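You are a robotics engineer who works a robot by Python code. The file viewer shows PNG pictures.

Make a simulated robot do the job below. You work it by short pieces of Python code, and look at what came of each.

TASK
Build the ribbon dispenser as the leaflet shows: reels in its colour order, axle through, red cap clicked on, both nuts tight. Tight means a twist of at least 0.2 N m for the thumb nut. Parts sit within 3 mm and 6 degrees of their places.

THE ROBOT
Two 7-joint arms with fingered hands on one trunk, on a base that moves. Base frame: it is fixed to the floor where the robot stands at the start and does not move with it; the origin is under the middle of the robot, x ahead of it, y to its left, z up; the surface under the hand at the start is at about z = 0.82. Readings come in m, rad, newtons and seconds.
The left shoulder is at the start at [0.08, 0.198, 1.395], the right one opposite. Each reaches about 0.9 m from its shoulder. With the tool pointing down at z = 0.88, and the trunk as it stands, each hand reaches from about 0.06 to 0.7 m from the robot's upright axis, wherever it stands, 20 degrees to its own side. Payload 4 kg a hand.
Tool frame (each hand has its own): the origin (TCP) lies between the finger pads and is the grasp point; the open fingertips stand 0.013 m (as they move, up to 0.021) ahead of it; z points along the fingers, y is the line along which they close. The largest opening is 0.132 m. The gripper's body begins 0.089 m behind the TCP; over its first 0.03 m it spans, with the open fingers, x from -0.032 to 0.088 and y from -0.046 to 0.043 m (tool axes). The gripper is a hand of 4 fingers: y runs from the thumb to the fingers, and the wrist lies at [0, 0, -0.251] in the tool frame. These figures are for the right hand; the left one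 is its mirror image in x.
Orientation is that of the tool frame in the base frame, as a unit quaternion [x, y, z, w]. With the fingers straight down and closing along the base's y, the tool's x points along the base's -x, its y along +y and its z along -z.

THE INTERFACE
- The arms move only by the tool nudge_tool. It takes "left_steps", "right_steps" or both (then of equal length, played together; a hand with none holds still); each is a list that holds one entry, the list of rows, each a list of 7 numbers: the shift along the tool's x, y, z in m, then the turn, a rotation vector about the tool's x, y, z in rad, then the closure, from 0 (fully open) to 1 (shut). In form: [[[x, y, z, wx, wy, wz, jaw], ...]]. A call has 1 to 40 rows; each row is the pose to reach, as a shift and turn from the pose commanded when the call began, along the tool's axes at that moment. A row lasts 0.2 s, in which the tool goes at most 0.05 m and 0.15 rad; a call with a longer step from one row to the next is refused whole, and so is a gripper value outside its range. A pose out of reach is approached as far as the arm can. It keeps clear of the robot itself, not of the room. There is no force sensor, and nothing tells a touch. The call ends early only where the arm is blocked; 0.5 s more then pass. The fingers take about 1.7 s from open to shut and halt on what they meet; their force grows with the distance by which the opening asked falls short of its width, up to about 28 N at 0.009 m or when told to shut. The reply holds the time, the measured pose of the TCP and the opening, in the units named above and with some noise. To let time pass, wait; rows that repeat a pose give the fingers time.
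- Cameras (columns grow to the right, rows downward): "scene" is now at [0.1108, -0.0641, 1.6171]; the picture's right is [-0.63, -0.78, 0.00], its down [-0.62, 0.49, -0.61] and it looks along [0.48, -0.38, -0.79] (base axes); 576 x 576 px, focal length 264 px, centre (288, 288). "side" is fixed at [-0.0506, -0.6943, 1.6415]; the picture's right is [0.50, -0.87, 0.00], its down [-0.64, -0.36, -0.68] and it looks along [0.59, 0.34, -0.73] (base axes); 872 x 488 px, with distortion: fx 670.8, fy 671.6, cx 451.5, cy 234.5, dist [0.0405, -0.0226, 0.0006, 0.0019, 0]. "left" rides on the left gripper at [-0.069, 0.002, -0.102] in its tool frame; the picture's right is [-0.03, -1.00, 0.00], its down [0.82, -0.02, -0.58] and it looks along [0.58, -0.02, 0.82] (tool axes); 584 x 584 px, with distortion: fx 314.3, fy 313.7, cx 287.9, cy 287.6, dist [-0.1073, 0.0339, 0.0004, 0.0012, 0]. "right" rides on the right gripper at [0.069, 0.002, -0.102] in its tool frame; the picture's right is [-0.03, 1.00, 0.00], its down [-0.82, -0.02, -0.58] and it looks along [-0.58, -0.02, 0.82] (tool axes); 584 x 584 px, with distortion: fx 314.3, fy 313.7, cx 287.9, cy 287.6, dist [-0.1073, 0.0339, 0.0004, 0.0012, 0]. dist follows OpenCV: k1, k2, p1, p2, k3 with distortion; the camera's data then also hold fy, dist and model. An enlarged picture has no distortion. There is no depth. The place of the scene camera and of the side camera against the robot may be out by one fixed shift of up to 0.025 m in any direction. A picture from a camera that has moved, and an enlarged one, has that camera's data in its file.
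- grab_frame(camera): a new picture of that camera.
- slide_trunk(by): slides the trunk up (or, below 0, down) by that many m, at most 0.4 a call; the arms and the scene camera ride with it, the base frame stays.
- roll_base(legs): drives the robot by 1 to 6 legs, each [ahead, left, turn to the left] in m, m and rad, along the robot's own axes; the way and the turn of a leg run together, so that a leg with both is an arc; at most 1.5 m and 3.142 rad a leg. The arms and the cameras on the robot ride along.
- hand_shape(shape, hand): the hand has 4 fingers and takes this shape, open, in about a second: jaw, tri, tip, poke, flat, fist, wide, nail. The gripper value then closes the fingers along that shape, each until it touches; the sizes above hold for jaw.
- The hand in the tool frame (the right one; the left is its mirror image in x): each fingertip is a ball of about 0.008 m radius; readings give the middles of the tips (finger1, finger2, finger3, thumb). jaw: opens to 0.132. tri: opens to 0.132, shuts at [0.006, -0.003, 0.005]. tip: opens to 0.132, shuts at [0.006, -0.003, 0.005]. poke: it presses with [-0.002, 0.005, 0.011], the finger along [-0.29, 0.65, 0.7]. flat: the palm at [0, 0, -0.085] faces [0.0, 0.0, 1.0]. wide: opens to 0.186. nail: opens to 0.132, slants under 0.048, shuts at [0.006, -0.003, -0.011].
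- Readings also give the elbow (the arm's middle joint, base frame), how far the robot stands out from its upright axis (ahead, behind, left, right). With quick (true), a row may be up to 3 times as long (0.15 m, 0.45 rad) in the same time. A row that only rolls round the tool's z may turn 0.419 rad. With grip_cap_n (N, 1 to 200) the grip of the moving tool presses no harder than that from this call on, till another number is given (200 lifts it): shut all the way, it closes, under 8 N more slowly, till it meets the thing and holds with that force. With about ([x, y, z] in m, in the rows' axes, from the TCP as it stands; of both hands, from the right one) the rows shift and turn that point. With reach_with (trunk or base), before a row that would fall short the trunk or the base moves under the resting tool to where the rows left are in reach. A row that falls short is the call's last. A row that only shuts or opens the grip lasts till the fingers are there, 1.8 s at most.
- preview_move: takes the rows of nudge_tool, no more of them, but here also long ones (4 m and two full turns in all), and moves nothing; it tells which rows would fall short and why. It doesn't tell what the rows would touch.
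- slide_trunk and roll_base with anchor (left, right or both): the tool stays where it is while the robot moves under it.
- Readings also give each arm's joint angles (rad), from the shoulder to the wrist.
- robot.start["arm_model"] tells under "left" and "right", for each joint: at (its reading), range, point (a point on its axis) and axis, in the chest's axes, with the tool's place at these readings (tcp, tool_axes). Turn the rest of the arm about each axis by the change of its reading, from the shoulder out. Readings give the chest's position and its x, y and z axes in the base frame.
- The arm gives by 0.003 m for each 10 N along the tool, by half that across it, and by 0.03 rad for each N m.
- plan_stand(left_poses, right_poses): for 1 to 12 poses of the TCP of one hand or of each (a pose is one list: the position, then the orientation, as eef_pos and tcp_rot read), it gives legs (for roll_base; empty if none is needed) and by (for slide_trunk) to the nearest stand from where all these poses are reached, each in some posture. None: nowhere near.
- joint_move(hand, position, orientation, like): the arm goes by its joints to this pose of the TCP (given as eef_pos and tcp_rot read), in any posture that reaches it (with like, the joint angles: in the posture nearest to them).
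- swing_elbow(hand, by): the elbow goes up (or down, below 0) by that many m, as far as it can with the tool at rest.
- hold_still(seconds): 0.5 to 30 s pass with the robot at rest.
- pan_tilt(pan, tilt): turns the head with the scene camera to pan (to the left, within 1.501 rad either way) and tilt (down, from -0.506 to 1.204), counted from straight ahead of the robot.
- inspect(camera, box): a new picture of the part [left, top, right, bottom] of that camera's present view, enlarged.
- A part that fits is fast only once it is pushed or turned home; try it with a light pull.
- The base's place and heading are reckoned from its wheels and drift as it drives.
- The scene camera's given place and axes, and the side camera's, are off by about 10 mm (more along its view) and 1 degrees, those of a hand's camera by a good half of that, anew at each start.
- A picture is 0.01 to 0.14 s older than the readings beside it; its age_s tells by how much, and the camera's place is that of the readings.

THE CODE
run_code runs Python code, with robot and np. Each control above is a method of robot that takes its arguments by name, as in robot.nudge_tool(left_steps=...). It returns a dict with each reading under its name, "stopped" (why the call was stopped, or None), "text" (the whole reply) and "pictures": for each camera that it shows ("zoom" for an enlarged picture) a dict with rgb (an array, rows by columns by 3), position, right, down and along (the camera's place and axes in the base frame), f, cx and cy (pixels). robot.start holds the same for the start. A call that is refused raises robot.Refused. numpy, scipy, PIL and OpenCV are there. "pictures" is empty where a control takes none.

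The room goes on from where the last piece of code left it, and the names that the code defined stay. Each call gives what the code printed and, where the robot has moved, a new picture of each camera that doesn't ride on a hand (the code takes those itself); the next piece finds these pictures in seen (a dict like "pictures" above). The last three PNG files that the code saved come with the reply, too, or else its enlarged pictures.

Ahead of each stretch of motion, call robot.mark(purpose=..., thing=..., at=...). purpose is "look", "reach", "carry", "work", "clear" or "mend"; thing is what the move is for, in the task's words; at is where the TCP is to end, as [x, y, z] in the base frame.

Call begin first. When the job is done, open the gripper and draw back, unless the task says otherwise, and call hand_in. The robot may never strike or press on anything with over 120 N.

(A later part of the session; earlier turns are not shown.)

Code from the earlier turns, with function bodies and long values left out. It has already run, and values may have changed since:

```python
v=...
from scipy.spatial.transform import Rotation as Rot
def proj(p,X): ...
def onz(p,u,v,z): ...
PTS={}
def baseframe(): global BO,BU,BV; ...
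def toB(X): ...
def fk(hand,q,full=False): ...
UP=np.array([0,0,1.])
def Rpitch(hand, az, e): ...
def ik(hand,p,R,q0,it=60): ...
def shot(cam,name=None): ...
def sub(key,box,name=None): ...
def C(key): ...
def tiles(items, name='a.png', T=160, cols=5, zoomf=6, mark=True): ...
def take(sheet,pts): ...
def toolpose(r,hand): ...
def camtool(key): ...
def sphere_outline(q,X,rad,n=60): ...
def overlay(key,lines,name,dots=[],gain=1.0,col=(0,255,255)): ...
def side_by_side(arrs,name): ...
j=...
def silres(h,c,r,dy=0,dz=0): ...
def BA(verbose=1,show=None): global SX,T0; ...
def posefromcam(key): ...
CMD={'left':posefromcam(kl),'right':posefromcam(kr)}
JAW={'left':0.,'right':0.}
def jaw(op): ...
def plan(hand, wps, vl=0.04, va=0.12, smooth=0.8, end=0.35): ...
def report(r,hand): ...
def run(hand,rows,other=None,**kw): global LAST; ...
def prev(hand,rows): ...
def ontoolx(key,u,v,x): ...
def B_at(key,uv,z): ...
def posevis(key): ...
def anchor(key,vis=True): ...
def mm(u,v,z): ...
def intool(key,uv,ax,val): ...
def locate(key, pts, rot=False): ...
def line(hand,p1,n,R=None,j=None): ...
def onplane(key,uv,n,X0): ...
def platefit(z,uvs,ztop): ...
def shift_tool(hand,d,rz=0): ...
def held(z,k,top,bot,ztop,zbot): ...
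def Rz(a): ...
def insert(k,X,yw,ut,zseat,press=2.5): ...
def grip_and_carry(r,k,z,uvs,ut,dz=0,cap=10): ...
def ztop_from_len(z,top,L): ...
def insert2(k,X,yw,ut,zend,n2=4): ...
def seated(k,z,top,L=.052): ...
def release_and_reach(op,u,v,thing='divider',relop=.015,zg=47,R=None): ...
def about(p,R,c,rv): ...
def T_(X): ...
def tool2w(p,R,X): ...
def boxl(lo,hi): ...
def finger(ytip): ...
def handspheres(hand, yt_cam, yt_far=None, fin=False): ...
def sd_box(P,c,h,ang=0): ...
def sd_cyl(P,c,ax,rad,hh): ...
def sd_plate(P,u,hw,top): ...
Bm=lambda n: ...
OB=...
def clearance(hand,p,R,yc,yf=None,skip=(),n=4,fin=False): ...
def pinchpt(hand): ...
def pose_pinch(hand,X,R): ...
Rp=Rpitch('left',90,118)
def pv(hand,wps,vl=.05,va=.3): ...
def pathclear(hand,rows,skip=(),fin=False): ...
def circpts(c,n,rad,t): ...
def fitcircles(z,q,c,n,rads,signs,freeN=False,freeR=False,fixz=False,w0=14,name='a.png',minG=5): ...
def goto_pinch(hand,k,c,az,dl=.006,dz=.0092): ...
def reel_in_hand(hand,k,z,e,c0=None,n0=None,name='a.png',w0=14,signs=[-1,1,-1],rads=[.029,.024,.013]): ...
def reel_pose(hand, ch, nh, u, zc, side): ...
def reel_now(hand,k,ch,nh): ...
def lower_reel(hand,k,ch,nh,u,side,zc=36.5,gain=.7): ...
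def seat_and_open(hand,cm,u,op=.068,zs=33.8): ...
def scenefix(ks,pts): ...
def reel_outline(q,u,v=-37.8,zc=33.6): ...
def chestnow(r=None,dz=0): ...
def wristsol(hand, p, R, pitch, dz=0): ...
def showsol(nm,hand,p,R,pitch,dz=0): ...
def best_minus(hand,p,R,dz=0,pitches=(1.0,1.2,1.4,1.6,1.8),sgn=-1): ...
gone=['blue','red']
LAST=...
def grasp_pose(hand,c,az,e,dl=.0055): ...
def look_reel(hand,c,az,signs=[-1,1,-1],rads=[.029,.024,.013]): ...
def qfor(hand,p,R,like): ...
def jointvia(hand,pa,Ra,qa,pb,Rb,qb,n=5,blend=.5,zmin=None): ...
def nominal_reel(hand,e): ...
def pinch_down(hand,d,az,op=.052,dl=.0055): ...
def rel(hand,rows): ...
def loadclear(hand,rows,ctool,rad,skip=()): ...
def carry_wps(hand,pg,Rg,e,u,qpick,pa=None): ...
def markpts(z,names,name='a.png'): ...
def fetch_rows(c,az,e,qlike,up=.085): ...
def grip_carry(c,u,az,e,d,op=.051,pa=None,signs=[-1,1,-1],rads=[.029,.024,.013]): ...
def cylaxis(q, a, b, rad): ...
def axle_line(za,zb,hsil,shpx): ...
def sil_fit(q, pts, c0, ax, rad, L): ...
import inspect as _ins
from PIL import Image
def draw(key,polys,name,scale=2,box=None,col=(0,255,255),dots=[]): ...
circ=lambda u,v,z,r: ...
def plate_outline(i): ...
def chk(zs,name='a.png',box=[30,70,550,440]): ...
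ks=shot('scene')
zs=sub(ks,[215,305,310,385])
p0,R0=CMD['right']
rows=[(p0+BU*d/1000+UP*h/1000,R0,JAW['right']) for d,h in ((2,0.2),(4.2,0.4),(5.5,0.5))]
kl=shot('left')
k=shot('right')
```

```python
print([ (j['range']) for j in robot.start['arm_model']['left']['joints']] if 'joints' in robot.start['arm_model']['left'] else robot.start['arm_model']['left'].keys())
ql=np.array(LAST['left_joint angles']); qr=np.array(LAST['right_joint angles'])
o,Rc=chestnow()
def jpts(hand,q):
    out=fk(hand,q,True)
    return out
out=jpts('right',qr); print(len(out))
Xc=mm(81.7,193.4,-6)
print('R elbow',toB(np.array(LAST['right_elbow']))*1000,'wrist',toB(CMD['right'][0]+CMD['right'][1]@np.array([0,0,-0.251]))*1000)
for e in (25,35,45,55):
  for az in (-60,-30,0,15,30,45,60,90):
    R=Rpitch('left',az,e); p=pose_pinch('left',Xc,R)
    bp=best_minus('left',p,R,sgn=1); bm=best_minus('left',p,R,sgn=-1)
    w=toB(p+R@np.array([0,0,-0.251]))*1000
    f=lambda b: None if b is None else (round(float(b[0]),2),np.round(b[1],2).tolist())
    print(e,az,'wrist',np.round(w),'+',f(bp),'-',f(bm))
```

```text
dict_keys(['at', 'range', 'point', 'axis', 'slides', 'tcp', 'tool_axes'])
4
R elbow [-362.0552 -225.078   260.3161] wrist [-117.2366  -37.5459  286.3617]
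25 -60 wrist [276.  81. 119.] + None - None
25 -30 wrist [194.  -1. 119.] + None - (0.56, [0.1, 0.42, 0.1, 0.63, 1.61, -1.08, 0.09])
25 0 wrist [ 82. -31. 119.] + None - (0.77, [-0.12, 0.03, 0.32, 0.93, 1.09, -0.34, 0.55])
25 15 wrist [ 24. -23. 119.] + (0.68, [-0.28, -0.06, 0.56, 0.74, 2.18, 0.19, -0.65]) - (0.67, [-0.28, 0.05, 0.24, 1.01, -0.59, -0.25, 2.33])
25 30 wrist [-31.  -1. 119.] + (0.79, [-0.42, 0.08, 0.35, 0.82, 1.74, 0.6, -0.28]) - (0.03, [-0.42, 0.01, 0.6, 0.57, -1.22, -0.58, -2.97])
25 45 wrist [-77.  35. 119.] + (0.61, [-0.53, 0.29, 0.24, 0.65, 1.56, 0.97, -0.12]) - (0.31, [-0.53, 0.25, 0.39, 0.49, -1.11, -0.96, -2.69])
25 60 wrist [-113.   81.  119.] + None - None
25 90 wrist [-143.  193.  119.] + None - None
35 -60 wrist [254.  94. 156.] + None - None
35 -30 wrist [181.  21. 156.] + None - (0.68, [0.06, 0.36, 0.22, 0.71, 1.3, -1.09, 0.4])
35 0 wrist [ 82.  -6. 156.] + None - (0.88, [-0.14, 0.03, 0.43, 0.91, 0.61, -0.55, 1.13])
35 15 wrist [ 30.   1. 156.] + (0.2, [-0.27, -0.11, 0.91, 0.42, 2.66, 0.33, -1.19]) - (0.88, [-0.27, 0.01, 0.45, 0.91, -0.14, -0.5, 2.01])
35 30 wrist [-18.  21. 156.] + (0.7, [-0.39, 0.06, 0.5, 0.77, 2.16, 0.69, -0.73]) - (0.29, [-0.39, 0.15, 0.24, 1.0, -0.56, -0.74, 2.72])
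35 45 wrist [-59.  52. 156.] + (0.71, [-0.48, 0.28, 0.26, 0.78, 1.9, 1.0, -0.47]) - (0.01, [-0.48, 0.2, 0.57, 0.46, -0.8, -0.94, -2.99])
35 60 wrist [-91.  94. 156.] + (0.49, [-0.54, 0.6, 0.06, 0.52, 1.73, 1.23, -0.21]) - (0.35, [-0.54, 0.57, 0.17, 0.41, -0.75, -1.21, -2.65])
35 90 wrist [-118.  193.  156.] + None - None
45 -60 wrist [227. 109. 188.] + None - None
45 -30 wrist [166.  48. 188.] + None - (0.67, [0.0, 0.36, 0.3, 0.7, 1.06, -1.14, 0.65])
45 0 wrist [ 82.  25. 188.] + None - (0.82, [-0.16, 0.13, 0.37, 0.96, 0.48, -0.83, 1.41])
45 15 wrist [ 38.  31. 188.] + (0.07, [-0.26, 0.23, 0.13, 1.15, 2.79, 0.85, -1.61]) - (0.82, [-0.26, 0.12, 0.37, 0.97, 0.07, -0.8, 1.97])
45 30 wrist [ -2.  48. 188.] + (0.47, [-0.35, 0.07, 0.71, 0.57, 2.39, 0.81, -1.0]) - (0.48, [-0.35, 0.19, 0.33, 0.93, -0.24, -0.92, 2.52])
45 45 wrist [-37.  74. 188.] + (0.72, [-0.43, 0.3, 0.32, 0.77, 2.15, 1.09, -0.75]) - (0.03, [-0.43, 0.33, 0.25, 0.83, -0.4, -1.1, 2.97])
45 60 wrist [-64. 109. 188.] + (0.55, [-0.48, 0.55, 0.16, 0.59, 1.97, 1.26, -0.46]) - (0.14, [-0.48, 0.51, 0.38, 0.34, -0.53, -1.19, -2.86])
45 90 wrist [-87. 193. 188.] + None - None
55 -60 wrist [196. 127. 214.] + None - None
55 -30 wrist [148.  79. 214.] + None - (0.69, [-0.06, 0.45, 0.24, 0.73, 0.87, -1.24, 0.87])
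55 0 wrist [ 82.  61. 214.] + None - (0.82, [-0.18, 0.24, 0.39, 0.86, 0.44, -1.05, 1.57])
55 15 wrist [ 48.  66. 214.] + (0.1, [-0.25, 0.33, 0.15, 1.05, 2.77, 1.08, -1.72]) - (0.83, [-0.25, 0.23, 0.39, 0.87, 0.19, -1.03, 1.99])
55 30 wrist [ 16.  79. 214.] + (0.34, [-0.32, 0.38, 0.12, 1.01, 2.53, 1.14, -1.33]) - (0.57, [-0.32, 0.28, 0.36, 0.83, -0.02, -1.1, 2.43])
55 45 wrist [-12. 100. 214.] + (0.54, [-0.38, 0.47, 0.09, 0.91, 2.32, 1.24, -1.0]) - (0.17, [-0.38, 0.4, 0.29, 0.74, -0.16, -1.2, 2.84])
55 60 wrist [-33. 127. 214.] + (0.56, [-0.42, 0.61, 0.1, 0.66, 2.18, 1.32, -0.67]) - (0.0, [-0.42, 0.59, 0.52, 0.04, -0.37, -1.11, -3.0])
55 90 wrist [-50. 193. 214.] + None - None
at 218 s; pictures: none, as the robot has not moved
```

```python
print(np.round(robot.start['arm_model']['left']['range'],2).tolist())
f=lambda b: None if b is None else (round(float(b[0]),2),np.round(b[1],2).tolist())
for e in (25,30,35,40):
    R=Rpitch('left',90,90+e); p=pose_pinch('left',mm(116,-37.8,33),R)
    print('place',e,'+',f(best_minus('left',p,R,sgn=1)),'-',f(best_minus('left',p,R,sgn=-1)))
for e,az in ((28,18),(28,22),(28,26),(32,22),(32,26)):
    R=Rpitch('left',az,e); p=pose_pinch('left',Xc,R)
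    print('grasp',e,az,'+',f(best_minus('left',p,R,sgn=1)),'-',f(best_minus('left',p,R,sgn=-1)))
for az in range(-180,181,30):
    R=Rpitch('left',az,90); p=pose_pinch('left',mm(112.2,-103.9,37),R)
    print('nutL',az,'+',f(best_minus('left',p,R,sgn=1)),'-',f(best_minus('left',p,R,sgn=-1)))
```

```text
[[-1.87, 1.87], [-1.15, 2.16], [-0.45, 1.66], [0.03, 2.57], [-2.86, 2.86], [-2.86, 2.86], [-3.0, 3.0]]
place 25 + (0.33, [0.23, 0.13, 0.39, 1.16, 2.53, 2.5, -1.53]) - (0.25, [0.23, 0.07, 0.53, 1.05, 1.31, -2.45, -2.75])
place 30 + (0.29, [0.27, 0.19, 0.36, 1.09, 2.57, 2.52, -1.57]) - (0.24, [0.27, 0.13, 0.5, 0.97, 1.39, -2.47, -2.76])
place 35 + (0.27, [0.3, 0.29, 0.21, 1.08, 2.59, 2.58, -1.63]) - (0.22, [0.3, 0.19, 0.46, 0.89, 1.46, -2.49, -2.78])
place 40 + (0.24, [0.32, 0.43, 0.0, 1.1, 2.62, 2.62, -1.69]) - (0.2, [0.32, 0.27, 0.4, 0.8, 1.52, -2.5, -2.8])
grasp 28 18 + (0.6, [-0.3, -0.05, 0.56, 0.76, 2.26, 0.32, -0.77]) - (0.62, [-0.3, 0.09, 0.19, 1.07, -0.54, -0.38, 2.38])
grasp 28 22 + (0.76, [-0.34, -0.01, 0.48, 0.81, 2.1, 0.42, -0.62]) - (0.38, [-0.34, 0.11, 0.16, 1.06, -0.7, -0.46, 2.62])
grasp 28 26 + (0.79, [-0.38, 0.03, 0.43, 0.83, 1.98, 0.52, -0.51]) - (0.2, [-0.38, 0.14, 0.14, 1.05, -0.8, -0.55, 2.81])
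grasp 32 22 + (0.57, [-0.33, -0.02, 0.56, 0.77, 2.3, 0.48, -0.84]) - (0.54, [-0.33, 0.1, 0.24, 1.04, -0.5, -0.54, 2.46])
grasp 32 26 + (0.7, [-0.37, 0.02, 0.51, 0.79, 2.16, 0.57, -0.71]) - (0.35, [-0.37, 0.12, 0.22, 1.03, -0.6, -0.62, 2.65])
nutL -180 + (0.54, [0.06, -0.46, 0.71, 1.58, 2.29, 2.32, 0.26]) - (0.58, [0.06, -0.5, 0.78, 1.53, 0.83, -2.29, -1.19])
nutL -150 + (0.54, [0.03, -0.53, 0.84, 1.5, 2.32, 2.26, 0.86]) - (0.6, [0.03, -0.53, 0.83, 1.5, 0.82, -2.26, -0.65])
nutL -120 + (0.56, [-0.0, -0.49, 0.77, 1.54, 2.3, 2.29, 1.39]) - (0.61, [-0.0, -0.54, 0.87, 1.46, 0.8, -2.25, -0.11])
nutL -90 + (0.54, [-0.02, -0.42, 0.7, 1.56, 2.28, 2.32, 1.91]) - (0.62, [-0.02, -0.53, 0.9, 1.42, 0.8, -2.23, 0.42])
nutL -60 + (0.53, [-0.02, -0.46, 0.82, 1.44, 2.32, 2.27, 2.47]) - (0.64, [-0.02, -0.51, 0.92, 1.37, 0.79, -2.22, 0.94])
nutL -30 + (0.13, [-0.01, -0.2, 0.38, 1.72, 2.2, 2.44, 2.87]) - (0.65, [-0.01, -0.48, 0.92, 1.33, 0.78, -2.22, 1.45])
nutL 0 + (0.31, [0.01, -0.66, 1.34, 0.94, 2.49, 1.99, -2.63]) - (0.65, [0.01, -0.46, 0.91, 1.32, 0.79, -2.22, 1.95])
nutL 30 + (0.53, [0.04, -0.41, 0.83, 1.38, 2.33, 2.25, -2.29]) - (0.56, [0.04, -0.46, 0.94, 1.29, 0.78, -2.2, 2.44])
nutL 60 + (0.55, [0.06, -0.39, 0.77, 1.43, 2.31, 2.28, -1.81]) - (0.21, [0.06, -0.7, 1.42, 0.87, 0.63, -1.94, 2.79])
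nutL 90 + (0.55, [0.08, -0.38, 0.72, 1.5, 2.29, 2.31, -1.33]) - (0.25, [0.08, -0.35, 0.64, 1.55, 0.87, -2.34, -2.75])
nutL 120 + (0.55, [0.09, -0.42, 0.73, 1.52, 2.29, 2.31, -0.81]) - (0.63, [0.09, -0.51, 0.89, 1.4, 0.8, -2.23, -2.31])
nutL 150 + (0.56, [0.08, -0.47, 0.77, 1.52, 2.3, 2.29, -0.26]) - (0.59, [0.08, -0.56, 0.94, 1.39, 0.78, -2.21, -1.79])
nutL 180 + (0.54, [0.06, -0.46, 0.71, 1.58, 2.29, 2.32, 0.26]) - (0.58, [0.06, -0.5, 0.78, 1.53, 0.83, -2.29, -1.19])
at 218 s; pictures: none, as the robot has not moved
```

```python
Rg=Rpitch('left',24,28); pg=pose_pinch('left',Xc,Rg)
ppre=pg-Rg[:,2]*0.045+UP*0.008
R1=Rpitch('left',45,58); R2=Rpitch('left',32,38)
W=[(mm(150,105,115),R1,jaw(0.08)),(mm(88,135,62),R2,jaw(0.055)),(ppre,Rg,jaw(0.046))]
rows=plan('left',W,vl=0.04,va=0.13)
print(len(rows),toB(ppre)*1000)
q=np.array(LAST['left_joint angles'])
for p,R,j in rows:
    q,e=qfor('left',p,R,q)[:2]
    print(np.round(toB(p)*1000),np.round(q,2),np.round(e,4))
print(pathclear('left',rows,skip=tuple(gone)+('axle',)))
prev('left',rows)
```

```text
11 [ 67.1808 160.7893  41.3666]
[207.  56. 146.] 0.03 0.1327
[193.  68. 138.] -0.03 -0.1195
Traceback (most recent call last):
  File "code143", line 9, in <module>
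    q,e=qfor('left',p,R,q)[:2]
        ~~~~^^^^^^^^^^^^^^
  File "code92", line 3, in qfor
    o,Rc=chestnow(); q,e=ik(hand,Rc.T@(p-o),Rc.T@R,like,it=200); assert e<1e-3,e; return q
                                                                        ^^^^^^
AssertionError: 0.12236601006193495
at 218 s; pictures: none, as the robot has not moved
```

```python
def qpath(hand,rows,q=None,every=1):
    q=np.array(LAST[hand+'_joint angles']) if q is None else q
    o,Rc=chestnow()
    for i,(p,R,j) in enumerate(rows):
        q,e=ik(hand,Rc.T@(p-o),Rc.T@R,q,it=200)
        if i%every==0 or i==len(rows)-1: print(np.round(toB(p)*1000),np.round(q,2),round(float(e),4))
    return q
qpath('left',rows)
print(pathclear('left',rows,skip=tuple(gone)+('axle',)))
prev('left',rows)
```

```text
[207.  56. 146.] [ 0.03  0.13  0.81  1.    2.23  2.3  -1.85] 0.0
[193.  68. 138.] [-0.03  0.07  0.78  1.1   2.26  2.16 -1.77] 0.0
[179.  80. 131.] [-0.09  0.02  0.74  1.19  2.29  2.02 -1.69] 0.0
[164.  93. 123.] [-0.15 -0.02  0.69  1.26  2.31  1.87 -1.61] 0.0
[149. 104. 113.] [-0.21 -0.06  0.64  1.31  2.32  1.7  -1.52] 0.0
[132. 114.  99.] [-0.26 -0.1   0.58  1.35  2.34  1.51 -1.42] 0.0
[114. 122.  84.] [-0.31 -0.13  0.51  1.38  2.35  1.32 -1.31] 0.0
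[ 96. 131.  69.] [-0.36 -0.13  0.44  1.37  2.33  1.12 -1.18] 0.0001
[ 82. 143.  56.] [-0.39 -0.12  0.36  1.34  2.3   0.92 -1.05] 0.0001
[ 72. 155.  46.] [-0.4  -0.09  0.29  1.3   2.25  0.72 -0.92] 0.0001
[ 67. 161.  41.] [-0.4  -0.07  0.26  1.28  2.22  0.64 -0.85] 0.0
[(14.6, 10, 'rack', 'fingerFar'), (19.1, 9, 'rack', 'fingerFar')]
11 rows: every row is in reach
left fingertips at the last pose, as now bent (base frame): [[0.711, -0.169, 0.893], [0.695, -0.17, 0.861], [0.697, -0.295, 0.861], [0.714, -0.295, 0.892]]
at 218 s; pictures: scene, side
```

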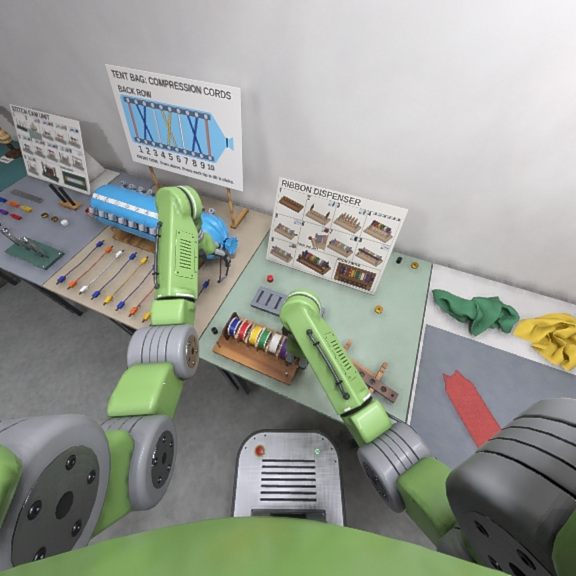

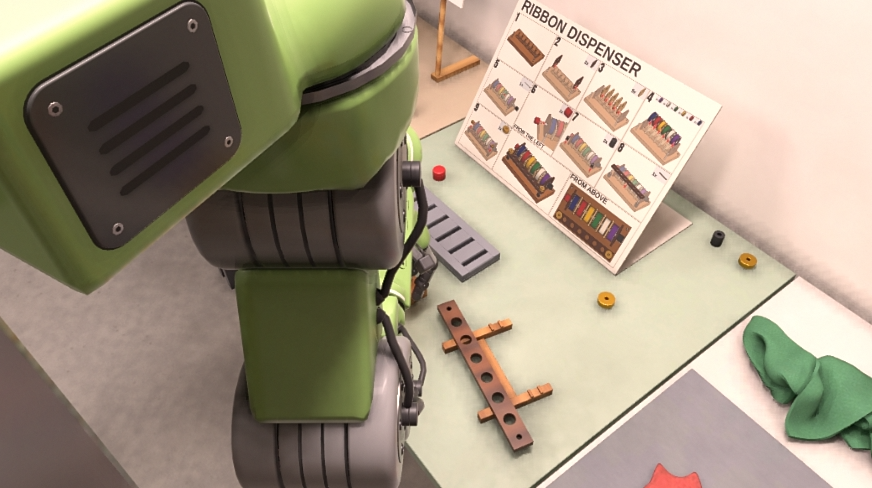

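```python
Rg=Rpitch('left',22,28); pg=pose_pinch('left',Xc,Rg)
ppre=pg-Rg[:,2]*0.036+UP*0.008
W=[(mm(155,108,115),R1,jaw(0.08)),(mm(95,140,62),Rpitch('left',31,38),jaw(0.055)),(ppre,Rg,jaw(0.046))]
rows=plan('left',W,vl=0.04,va=0.13)
robot.mark(purpose='reach',thing='red cap',at=pg.tolist())
r=run('left',rows)
print(toB(np.array(r['right_eef_pos']))*1000, r['chest position'])
kl=shot('left','l.png')
print(proj(C(kl),mm(81.7,193.4,1.2)))
```

```text
t=220.6 left stop=None B=[ 72.4 168.6  39.4] err(uvz)=[1.1 0.9 2.3] rot=[ 3.  3. -0.] gap=0.0427 q=[-0.368, -0.094, 0.332, 1.215, 2.299, 0.581, -0.92]
[-133.3306  -38.2791   37.2161] [0.0721, -0.2952, 1.3897]
[285.1398 266.7848]
at 221 s; pictures: scene, side, l.png
```

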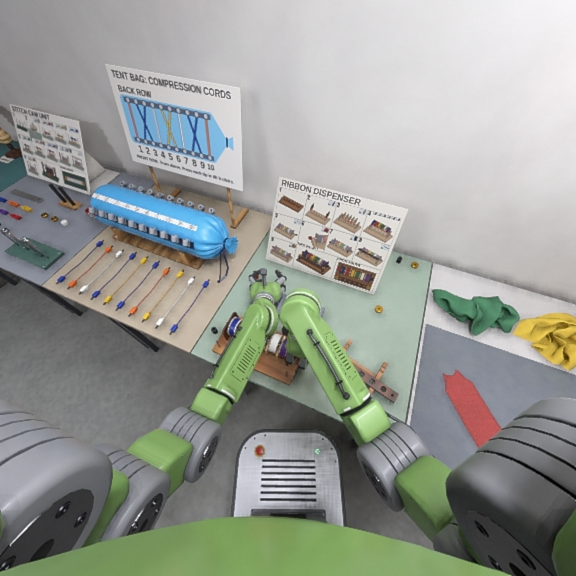

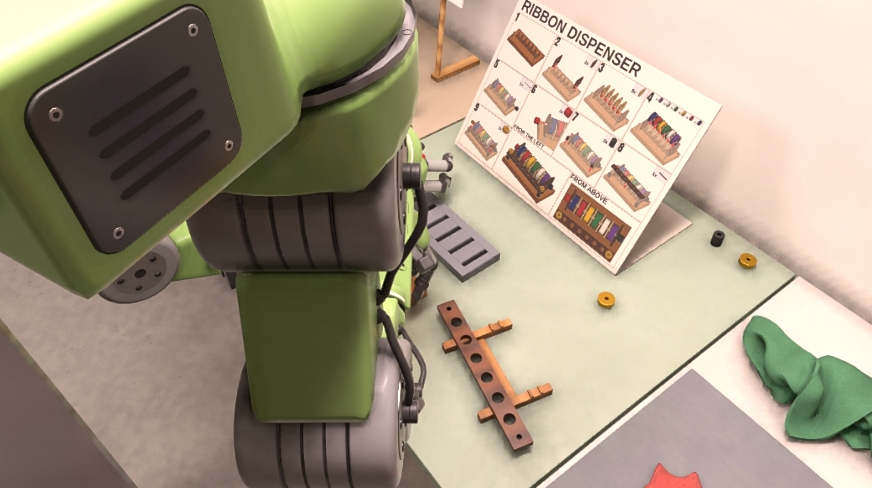

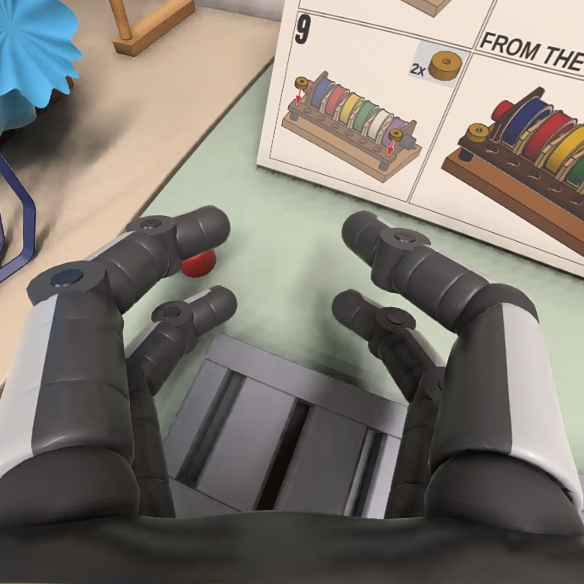

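```python
print(toB(PTS['cap'])*1000)
print('earlier scene',B_at(ks,(270,278),1.2))
print('now',B_at(kl,(198,255),-5))
zk=sub(kl,[150,200,270,320],'zk.png')
ks2=shot('scene'); zs=sub(ks2,[230,250,310,330],'zs.png')
im=C(ks)['rgb'][250:330,230:310]; Image.fromarray(im).resize((576,576),Image.BICUBIC).save('old.png')
```

```text
[ 81.6623 193.1234   1.2917]
earlier scene [-354.1 -540.9 1200. ]
now [ 2820.   2485.9 -5000. ]
at 221 s; pictures: zk.png, zs.png, old.png
```

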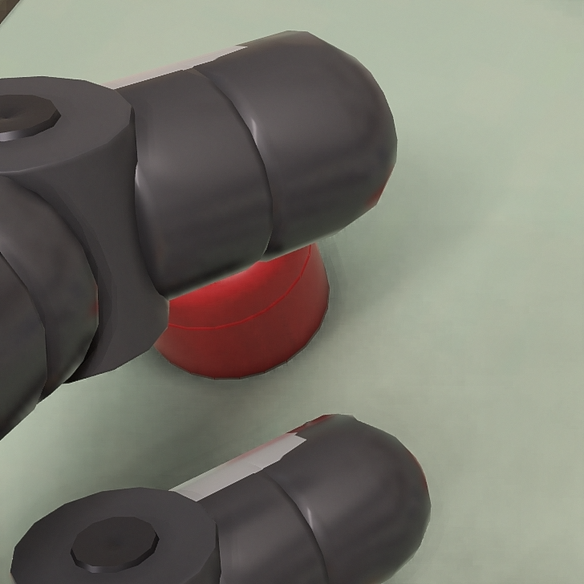

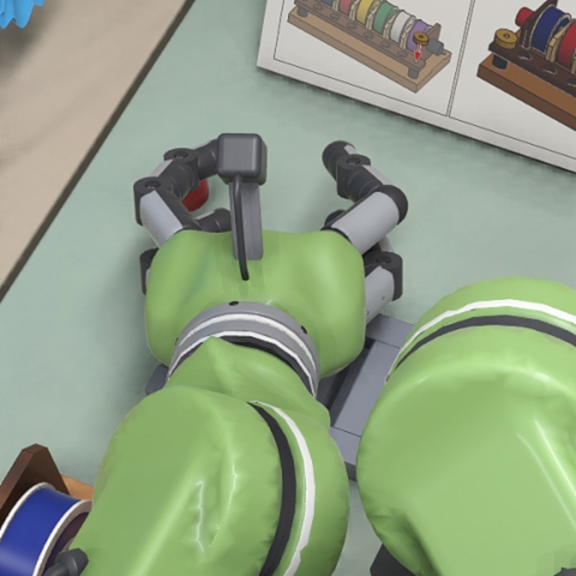

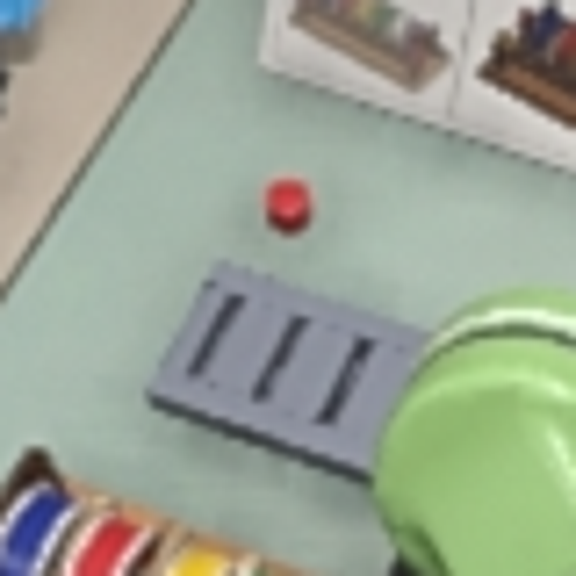

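```python
from scipy.optimize import least_squares
zk2=sub(kl,[180,300,440,520],'zk2.png')
q=C(zk)
bot=[(158,341),(180,364),(210,377),(240,380),(275,371),(305,350),(322,325),(329,296)]
top=[(170,327),(205,329),(240,322),(275,303),(300,277),(311,250)]
def fitc(q,pts,z,r=None):
    P=np.array([toB(onz(q,u,v,BO[2]+z/1000))[:2]*1000 for u,v in pts])
    s=least_squares(lambda x:np.linalg.norm(P-x[:2],axis=1)-(x[2] if r is None else r),np.r_[P.mean(0)+[3,8],12.])
    return np.round(s.x,1),np.round(np.abs(s.fun).max(),2)
print(fitc(q,bot,-16.5),fitc(q,bot,-16.5,12),fitc(q,top,1.2),fitc(q,top,1.2,12))
print(toB(PTS['rackFR'])*1000,toB(PTS['rackBR'])*1000)
print(B_at(kl,(218,334),0.0))
```

```text
(array([135.9, 184.9,  11.2]), np.float64(0.1)) (array([136.6, 185.7,  12. ]), np.float64(0.51)) (array([134.4, 183.2,  12.1]), np.float64(0.06)) (array([134.3, 183.2,  12. ]), np.float64(0.06))
[-143.094   71.813    0.04 ] [-141.9275  150.6529   -0.6789]
[ 97.1 145.6   0. ]
at 221 s; pictures: zk2.png
```

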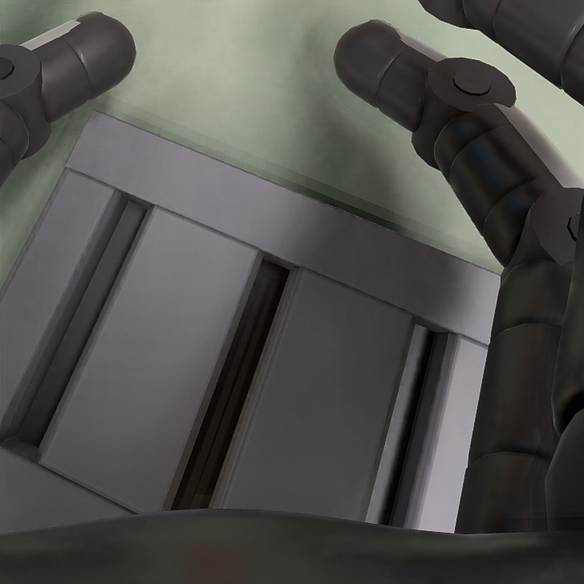

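```python
Xc=mm(134.5,183.3,-6)
Rg=Rpitch('left',22,28); pg=pose_pinch('left',Xc,Rg)
ppre=pg-Rg[:,2]*0.034+UP*0.008
rows=plan('left',[(ppre,Rg,jaw(0.05))],vl=0.025,va=0.13)
qpath('left',rows)
robot.mark(purpose='reach',thing='red cap',at=pg.tolist())
r=run('left',rows)
kl=shot('left','l.png')
c=proj(C(kl),mm(134.5,183.3,-6)); print(c)
zk=sub(kl,[int(c[0])-50,int(c[1])-50,int(c[0])+50,int(c[1])+50],'zk.png')
```

```text
[ 81. 166.  37.] [-0.34 -0.09  0.33  1.2   2.33  0.55 -0.94] 0.0
[100. 163.  37.] [-0.29 -0.1   0.35  1.19  2.42  0.51 -1.02] 0.0
[117. 160.  36.] [-0.24 -0.11  0.37  1.18  2.51  0.48 -1.11] 0.0
[125. 159.  36.] [-0.22 -0.11  0.37  1.17  2.55  0.46 -1.15] 0.0
t=222.5 left stop=None B=[125.7 160.2  38.3] err(uvz)=[0.9 1.  2.1] rot=[ 4.  3. -0.] gap=0.0496 q=[-0.215, -0.122, 0.384, 1.178, 2.553, 0.471, -1.162]
[283.6957 274.927 ]
at 223 s; pictures: scene, side, l.png, zk.png
```

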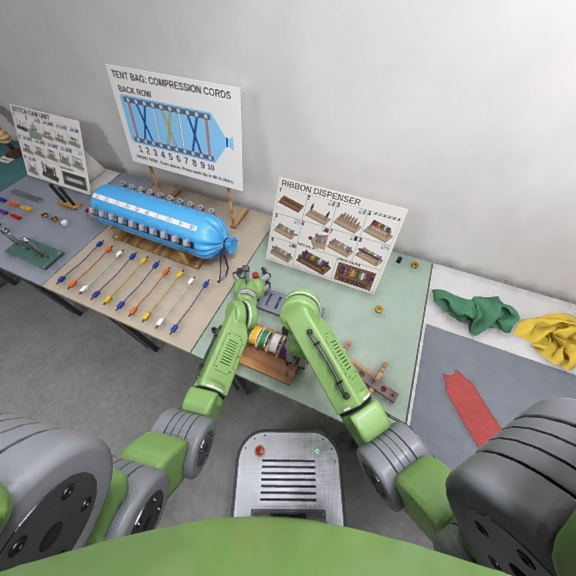

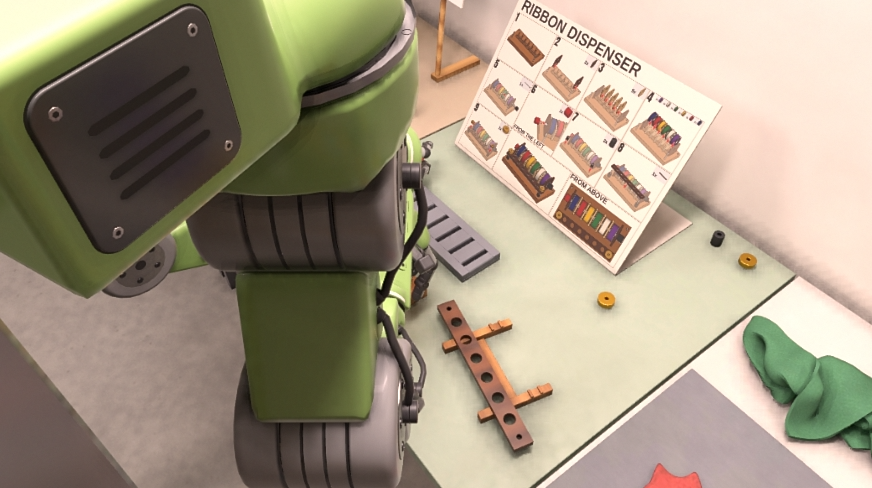

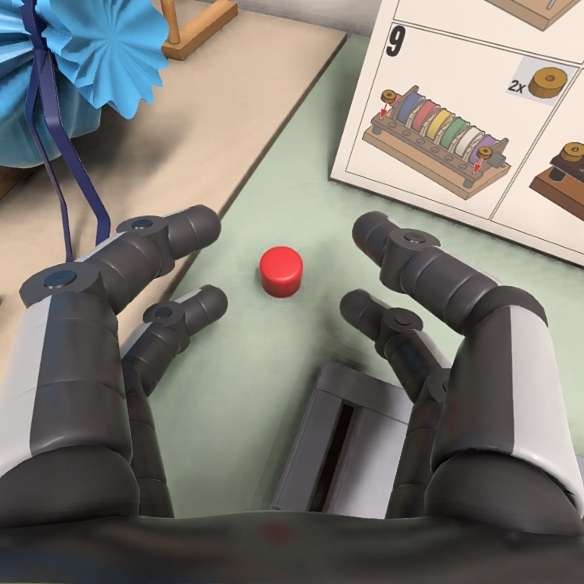

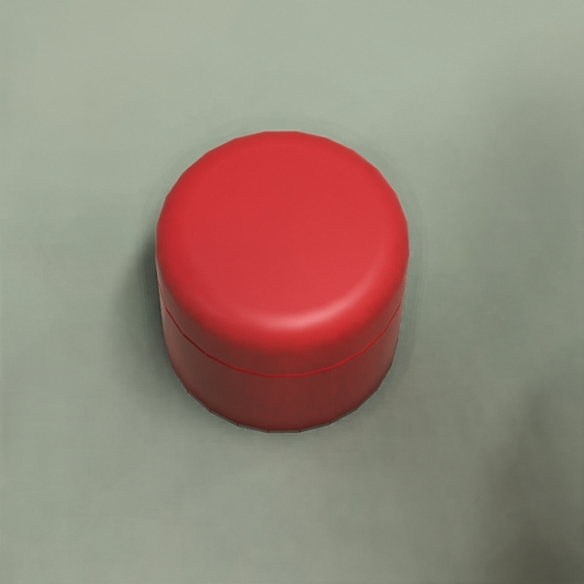

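```python
q=C(zk)
bot=[(172,365),(188,392),(212,413),(248,428),(280,433),(318,428),(354,411),(378,388),(393,360)]
seam=[(163,305),(180,331),(205,354),(240,371),(282,377),(322,371),(358,353),(385,328),(401,301)]
far=[(160,218),(182,175),(210,150),(244,136),(283,131),(322,136),(356,151),(385,178),(406,222)]
for z in (-16.5,-17.5): print('bot',z,fitc(q,bot,z))
for z in (-2,-3,-4,-5): print('seam',z,fitc(q,seam,z))
for z in (1.2,0,-1): print('far',z,fitc(q,far,z))
print('rack corner',B_at(kl,(326,361),0.0))
print(toB(q['position'])*1000)
```

```text
bot -16.5 (array([136.8, 185. ,  11.9]), np.float64(0.06))
bot -17.5 (array([137. , 185.5,  12. ]), np.float64(0.06))
seam -2 (array([136.5, 184. ,  11.8]), np.float64(0.07))
seam -3 (array([136.7, 184.5,  11.9]), np.float64(0.07))
seam -4 (array([136.9, 185.1,  12. ]), np.float64(0.07))
seam -5 (array([137.1, 185.6,  12.1]), np.float64(0.07))
far 1.2 (array([ 51655.3, 122249.2, 132482.9]), np.float64(6.01))
far 0 (array([34255.7, 81021.7, 87733.4]), np.float64(6.06))
far -1 (array([ 45669.9, 108061.8, 117083.3]), np.float64(6.1))
rack corner [ 96.5 145.5   0. ]
[102.6474 104.5994 147.1406]
at 223 s; pictures: none, as the robot has not moved
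```

```python
pc,Rcam=posefromcam(kl)
off=pc-CMD['left'][0]; print('pose-cmd',toB(pc)*1000-toB(CMD['left'][0])*1000)
Xc=mm(136.9,185.2,-5.8)
pg=pose_pinch('left',Xc,Rg)-off*0.85
rows=plan('left',[(pg-Rg[:,2]*0.012+UP*0.002,Rg,jaw(0.044)),(pg,Rg,jaw(0.038))],vl=0.014,va=0.13)
print(len(rows),pathclear('left',[(p+off,R,j) for p,R,j in rows],skip=tuple(gone)+('axle','cap')))
qpath('left',rows)
```

```text
pose-cmd [-0.4802  0.4779  2.237 ]
5 [(2.0, 4, 'table', 'fingerFar'), (4.5, 3, 'table', 'fingerFar')]
[127. 163.  33.] [-0.21 -0.09  0.36  1.15  2.54  0.45 -1.14] 0.0
[131. 170.  26.] [-0.21 -0.05  0.34  1.11  2.53  0.42 -1.11] 0.0
[134. 178.  19.] [-0.2   0.    0.3   1.06  2.52  0.39 -1.08] 0.0
[138. 185.  13.] [-0.2   0.05  0.27  1.02  2.5   0.36 -1.04] 0.0
[139. 189.  11.] [-0.19  0.07  0.26  1.    2.48  0.35 -1.02] 0.0
at 223 s; pictures: none, as the robot has not moved
```

```python
rows2=rows+[(pg,Rg,jaw(0.030)),(pg,Rg,jaw(0.022)),(pg,Rg,jaw(0.015))]
r=run('left',rows2)
kl=shot('left','l.png')
zk=sub(kl,[205,235,365,395],'zk.png')
```

```text
t=229.8 left stop=None B=[138.9 188.4  10.2] err(uvz)=[ 0.  -0.1 -0.3] rot=[ 8.  1. -0.] gap=0.0222 q=[-0.195, 0.061, 0.271, 1.005, 2.489, 0.354, -1.035]
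at 230 s; pictures: scene, side, l.png, zk.png
```

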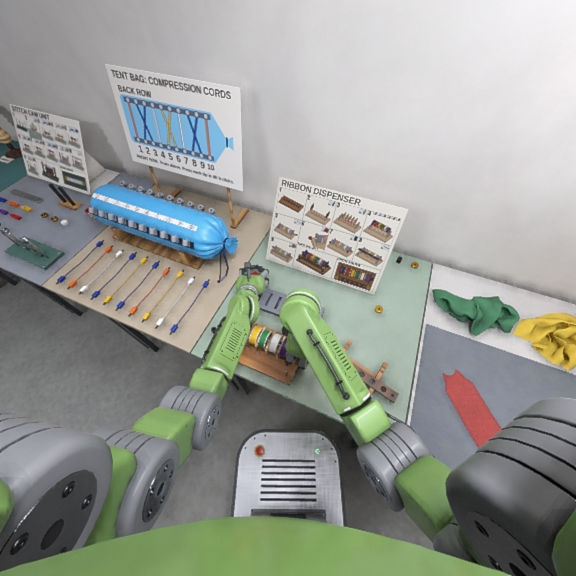

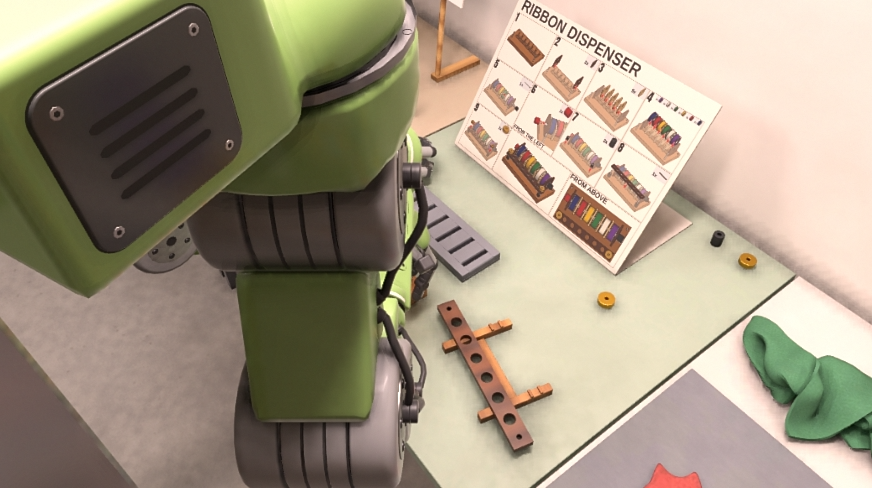

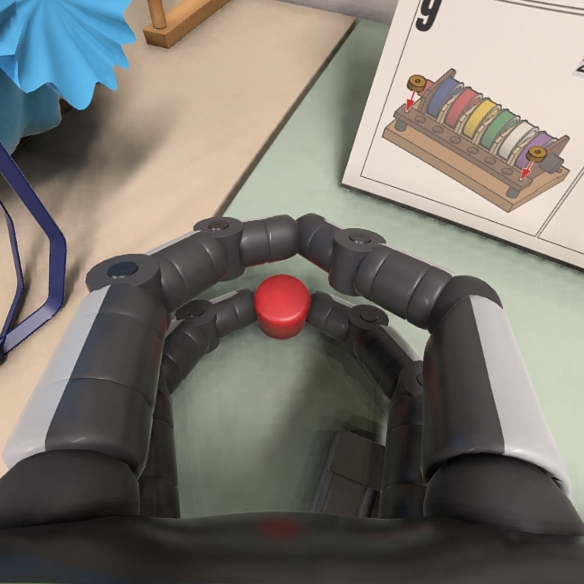

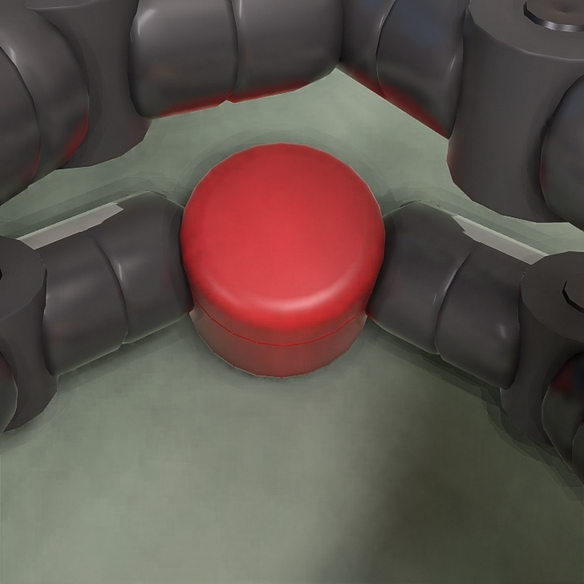

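```python
print(r['text'][:1200])
pL,RL=np.array(r['left_eef_pos']),Rot.from_quat(r['left_tcp_rot']).as_matrix()
ft=r['left_fingertips']
print({n:np.round(RL.T@(np.array(v)-pL)*1000,1).tolist() for n,v in ft.items()} if isinstance(ft,dict) else np.round((np.array(ft)-pL)@RL*1000,1))
q=C(zk)
bot=[(205,343),(225,362),(250,374),(280,378),(312,373),(338,359),(356,340)]
seam=[(197,303),(215,324),(245,340),(282,346),(318,341),(348,326),(365,308)]
print(fitc(q,bot,-16.5),fitc(q,seam,-4))
print(toB(posefromcam(kl)[0]+posefromcam(kl)[1]@pinchpt('left'))*1000)
```

```text
time: 229.8
left_eef_pos: [0.752, -0.1772, 0.8483]
left_tcp_rot: [0.009, 0.859, -0.003, 0.512]
left_finger_gap: 0.0222
left_shape: jaw
left_fingertips: [[-0.0191, 0.0025, -0.0024], [0.0182, 0.0172, 0.0027], [0.0181, -0.0146, 0.003], [-0.0181, -0.0089, 0.0]]
left_joint angles: [-0.195, 0.061, 0.271, 1.005, 2.489, 0.354, -1.035]
left_elbow: [0.2449, -0.1171, 1.0736]
right_eef_pos: [0.437, -0.3389, 0.8751]
right_tcp_rot: [-0.547, 0.837, -0.014, -0.024]
right_finger_gap: 0.0157
right_shape: jaw
right_fingertips: [[0.0185, 0.0149, 0.0051], [-0.018, 0.0173, 0.0057], [-0.0176, -0.0172, 0.0052], [0.0177, -0.0162, 0.0047]]
right_joint angles: [-0.518, -0.415, 0.815, 1.393, 0.822, -2.321, -1.367]
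right_elbow: [0.1748, -0.4775, 1.096]
left joints allow a turn about the tool's z of: [3.491, -4.014]
trunk travel left (down, up): [-0.803, 0.037]
robot x, y, heading: [0.0693, -0.2963, -0.001]
stands out: [0.705, 0.275, 0.278, 0.307]
chest position: [0.0724, -0.2951, 1.3897]
chest axes: [[1.0, -0.0046, -0.0016], [0.0046, 1.0, -0.0001], [0.0016, 0.0001, 1.0]]
head pan, tilt: [0.002, 0.998]
[[1117.2  161.9 -276. ]
 [1095.2  177.3 -245.8]
 [1094.6  145.5 -245.6]
 [1114.5  150.6 -276.1]]
(array([139.4, 184.8,  12. ]), np.float64(0.05)) (array([139.2, 185.1,  12.3]), np.float64(0.09))
[138.5823 185.6911  -6.1031]
at 230 s; pictures: none, as the robot has not moved
```

```python
pc,Rcam=posefromcam(kl)
capM=Rcam.T@(mm(139.35,184.9,-16.5)-pc); capA=Rcam.T@(-UP)
print(capM*1000,capA,np.degrees(np.arcsin(capA[2])))
zk_cap0=zk; kl_cap0=kl
# placing orientation: capA -> -BU
Rp=Rpitch('left',90,118)
v=Rp@capA; corr=Rot.from_rotvec(np.cross(v,-BU)).as_matrix(); Rp=corr@Rp
print(np.round([Rp@capA@BU,Rp@capA@BV,Rp@capA@UP],4))
def capose(u,v=-37.0,z=32.8,R=None):
    R=Rp if R is None else R
    return mm(u,v,z)-R@capM
ppre=capose(140,-37,34)
print(toB(ppre)*1000, toB(capose(105))*1000)
p0,R0=CMD['left']; j=JAW['left']
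W=[(p0+UP*0.03-Rg[:,2]*0.006,Rg,j,0.6),(mm(155,140,85),Rpitch('left',42,50),j),(mm(175,50,95),Rpitch('left',68,84),j),(mm(178,-22,62),Rpitch('left',86,110),j),(ppre,Rp,j)]
rows=plan('left',W,vl=0.04,va=0.135)
qpath('left',rows)
print(pathclear('left',rows,skip=tuple(gone)+('axle','cap')))
print(clearance('left',capose(103),Rp,4,16,skip=tuple(gone)+('axle','cap'),n=6))
prev('left',rows)
```

```text
[27.3871  0.9681  9.5006] [ 0.8823 -0.0038  0.4706] 28.072265254457424
Traceback (most recent call last):
  File "code153", line 6, in <module>
    Rp=Rpitch('left',90,118)
  File "code16", line 12, in Rpitch
    return Rcam(hand,np.cos(e)*d-np.sin(e)*UP,np.sin(e)*d+np.cos(e)*UP)
TypeError: 'numpy.ndarray' object is not callable
at 230 s; pictures: none, as the robot has not moved
```

```python
def Rcam(hand,z,c):
    z=np.array(z,float); z/=np.linalg.norm(z); x=np.array(c,float)-np.dot(c,z)*z; x/=np.linalg.norm(x)
    if hand=='left': x=-x
    return np.column_stack([x,np.cross(z,x),z])
print(np.abs(Rpitch('left',22,28)-Rg).max())
Rp=Rpitch('left',90,118)
v_=Rp@capA; corr_=Rot.from_rotvec(np.cross(v_,-BU)).as_matrix(); Rp=corr_@Rp
print(np.round([Rp@capA@BU,Rp@capA@BV,Rp@capA@UP],4))
def capose(u,v=-37.0,z=32.8,R=None):
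    R=Rp if R is None else R
    return mm(u,v,z)-R@capM
ppre=capose(140,-37,34)
print(toB(ppre)*1000, toB(capose(105))*1000)
p0,R0=CMD['left']; j=JAW['left']
W=[(p0+UP*0.03-Rg[:,2]*0.006,Rg,j,0.6),(mm(155,140,85),Rpitch('left',42,50),j),(mm(175,50,95),Rpitch('left',68,84),j),(mm(178,-22,62),Rpitch('left',86,110),j),(ppre,Rp,j)]
rows=plan('left',W,vl=0.04,va=0.135)
qpath('left',rows)
print(pathclear('left',rows,skip=tuple(gone)+('axle','cap')))
print(clearance('left',capose(103),Rp,4,16,skip=tuple(gone)+('axle','cap'),n=6))
prev('left',rows)
print([n for n in ['corrected','corr','orth','Rof','report','handspheres'] if callable(globals().get(n))])
```

```text
0.0
[-1.  0. -0.]
[168.632  -35.922   29.4949] [133.632  -35.922   28.2949]
[138. 187.  22.] [-0.2   0.02  0.31  1.03  2.53  0.39 -1.1 ] 0.0
[138. 182.  42.] [-0.2  -0.04  0.39  1.09  2.57  0.5  -1.19] 0.0001
[141. 172.  54.] [-0.22 -0.07  0.46  1.14  2.54  0.7  -1.22] 0.0
[146. 162.  64.] [-0.23 -0.08  0.52  1.16  2.48  0.93 -1.26] 0.0
[150. 151.  75.] [-0.23 -0.07  0.58  1.16  2.43  1.14 -1.29] 0.0
[155. 139.  83.] [-0.23 -0.05  0.64  1.15  2.38  1.34 -1.33] 0.0
[158. 125.  87.] [-0.21 -0.04  0.68  1.13  2.37  1.51 -1.37] 0.0
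[162. 109.  88.] [-0.18 -0.03  0.72  1.1   2.36  1.65 -1.4 ] 0.0
[165.  94.  90.] [-0.14 -0.01  0.75  1.07  2.35  1.8  -1.43] 0.0
[169.  78.  92.] [-0.1   0.02  0.78  1.02  2.34  1.93 -1.47] 0.0
[172.  62.  94.] [-0.06  0.04  0.81  0.97  2.32  2.06 -1.5 ] 0.0
[175.  47.  92.] [-0.01  0.06  0.83  0.92  2.33  2.17 -1.53] 0.0
[176.  30.  86.] [ 0.05  0.07  0.83  0.89  2.36  2.24 -1.54] 0.0
[177.  13.  78.] [ 0.11  0.07  0.82  0.86  2.41  2.3  -1.55] 0.0
[177.  -3.  71.] [ 0.18  0.08  0.81  0.82  2.45  2.36 -1.57] 0.0
[177. -19.  60.] [ 0.24  0.1   0.78  0.79  2.5   2.4  -1.57] 0.0
[172. -31.  40.] [ 0.29  0.13  0.71  0.75  2.59  2.38 -1.55] 0.0
[169. -36.  29.] [ 0.31  0.15  0.66  0.73  2.64  2.36 -1.54] 0.0
[(11.7, 0, 'table', 'fingerFar'), (11.8, 17, 'sp1', 'fingerCam')]
[(-0.2, 'plate1', 'fingerFar'), (9.0, 'sp1', 'fingerCam'), (9.3, 'reel1', 'fingerFar'), (13.1, 'base', 'fingerCam'), (14.2, 'wedge11', 'fingerFar'), (15.2, 'wedge1-1', 'fingerFar')]
18 rows: every row is in reach
left fingertips at the last pose, as now bent (base frame): [[0.563, -0.046, 0.861], [0.536, -0.071, 0.874], [0.565, -0.084, 0.874], [0.573, -0.051, 0.859]]
['corrected', 'orth', 'Rof', 'report', 'handspheres']
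at 232 s; pictures: scene, side
```

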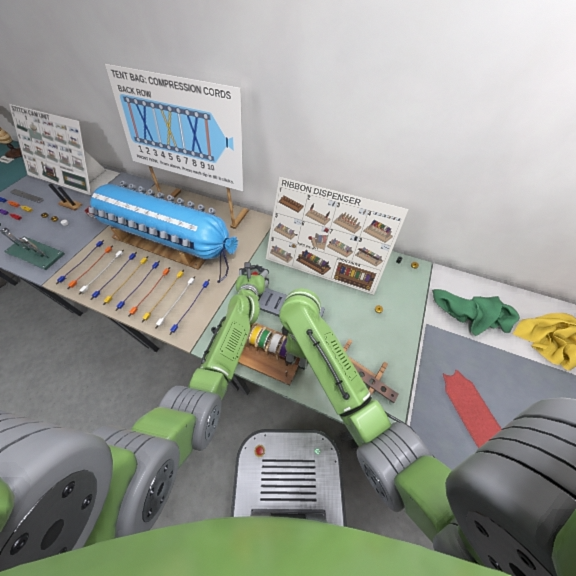

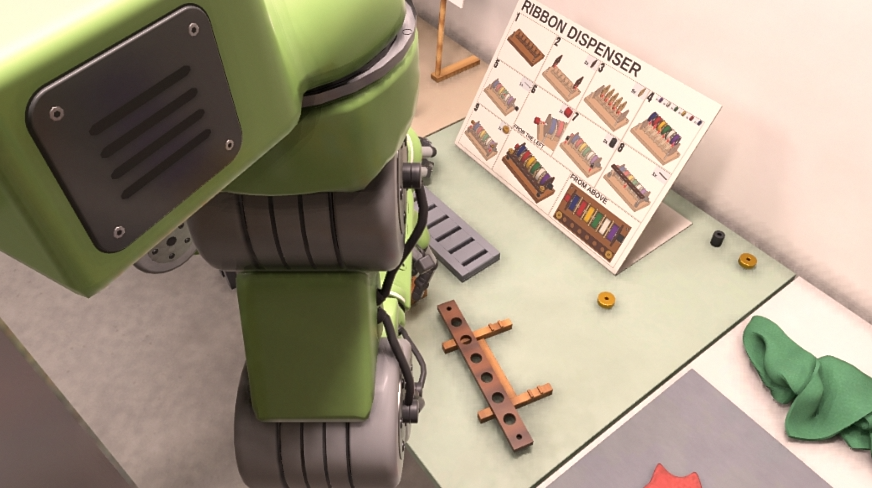

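```python
robot.mark(purpose='carry',thing='red cap',at=capose(105).tolist())
r=run('left',rows)
print(r['left_fingertips'])
kl=shot('left','l.png')
zk=sub(kl,[205,235,365,395],'zk.png')
zk2=sub(kl,[130,280,430,580],'zk2.png')
```

```text
t=236.3 left stop=None B=[168.2 -35.1  29.6] err(uvz)=[-0.4  0.8  0.1] rot=[ 2. -2.  0.] gap=0.0221 q=[0.311, 0.147, 0.674, 0.723, 2.634, 2.365, -1.55]
[[-0.0191, 0.0025, -0.0024], [0.0182, 0.0172, 0.0027], [0.0181, -0.0146, 0.003], [-0.0181, -0.0089, 0.0]]
Traceback (most recent call last):
  File "code155", line 5, in <module>
    zk=sub(kl,[205,235,365,395],'zk.png')
  File "code19", line 17, in sub
    assert np.allclose(Z[k]['position'],Z[key]['position'],atol=2e-4) or rawcam(key)=='side'
           ^^^^^^^^^^^^^^^^^^^^^^^^^^^^^^^^^^^^^^^^^^^^^^^^^^^^^^^^^^^^^^^^^^^^^^^^^^^^^^^^^
AssertionError
at 237 s; pictures: scene, side, l.png, zk.png
```

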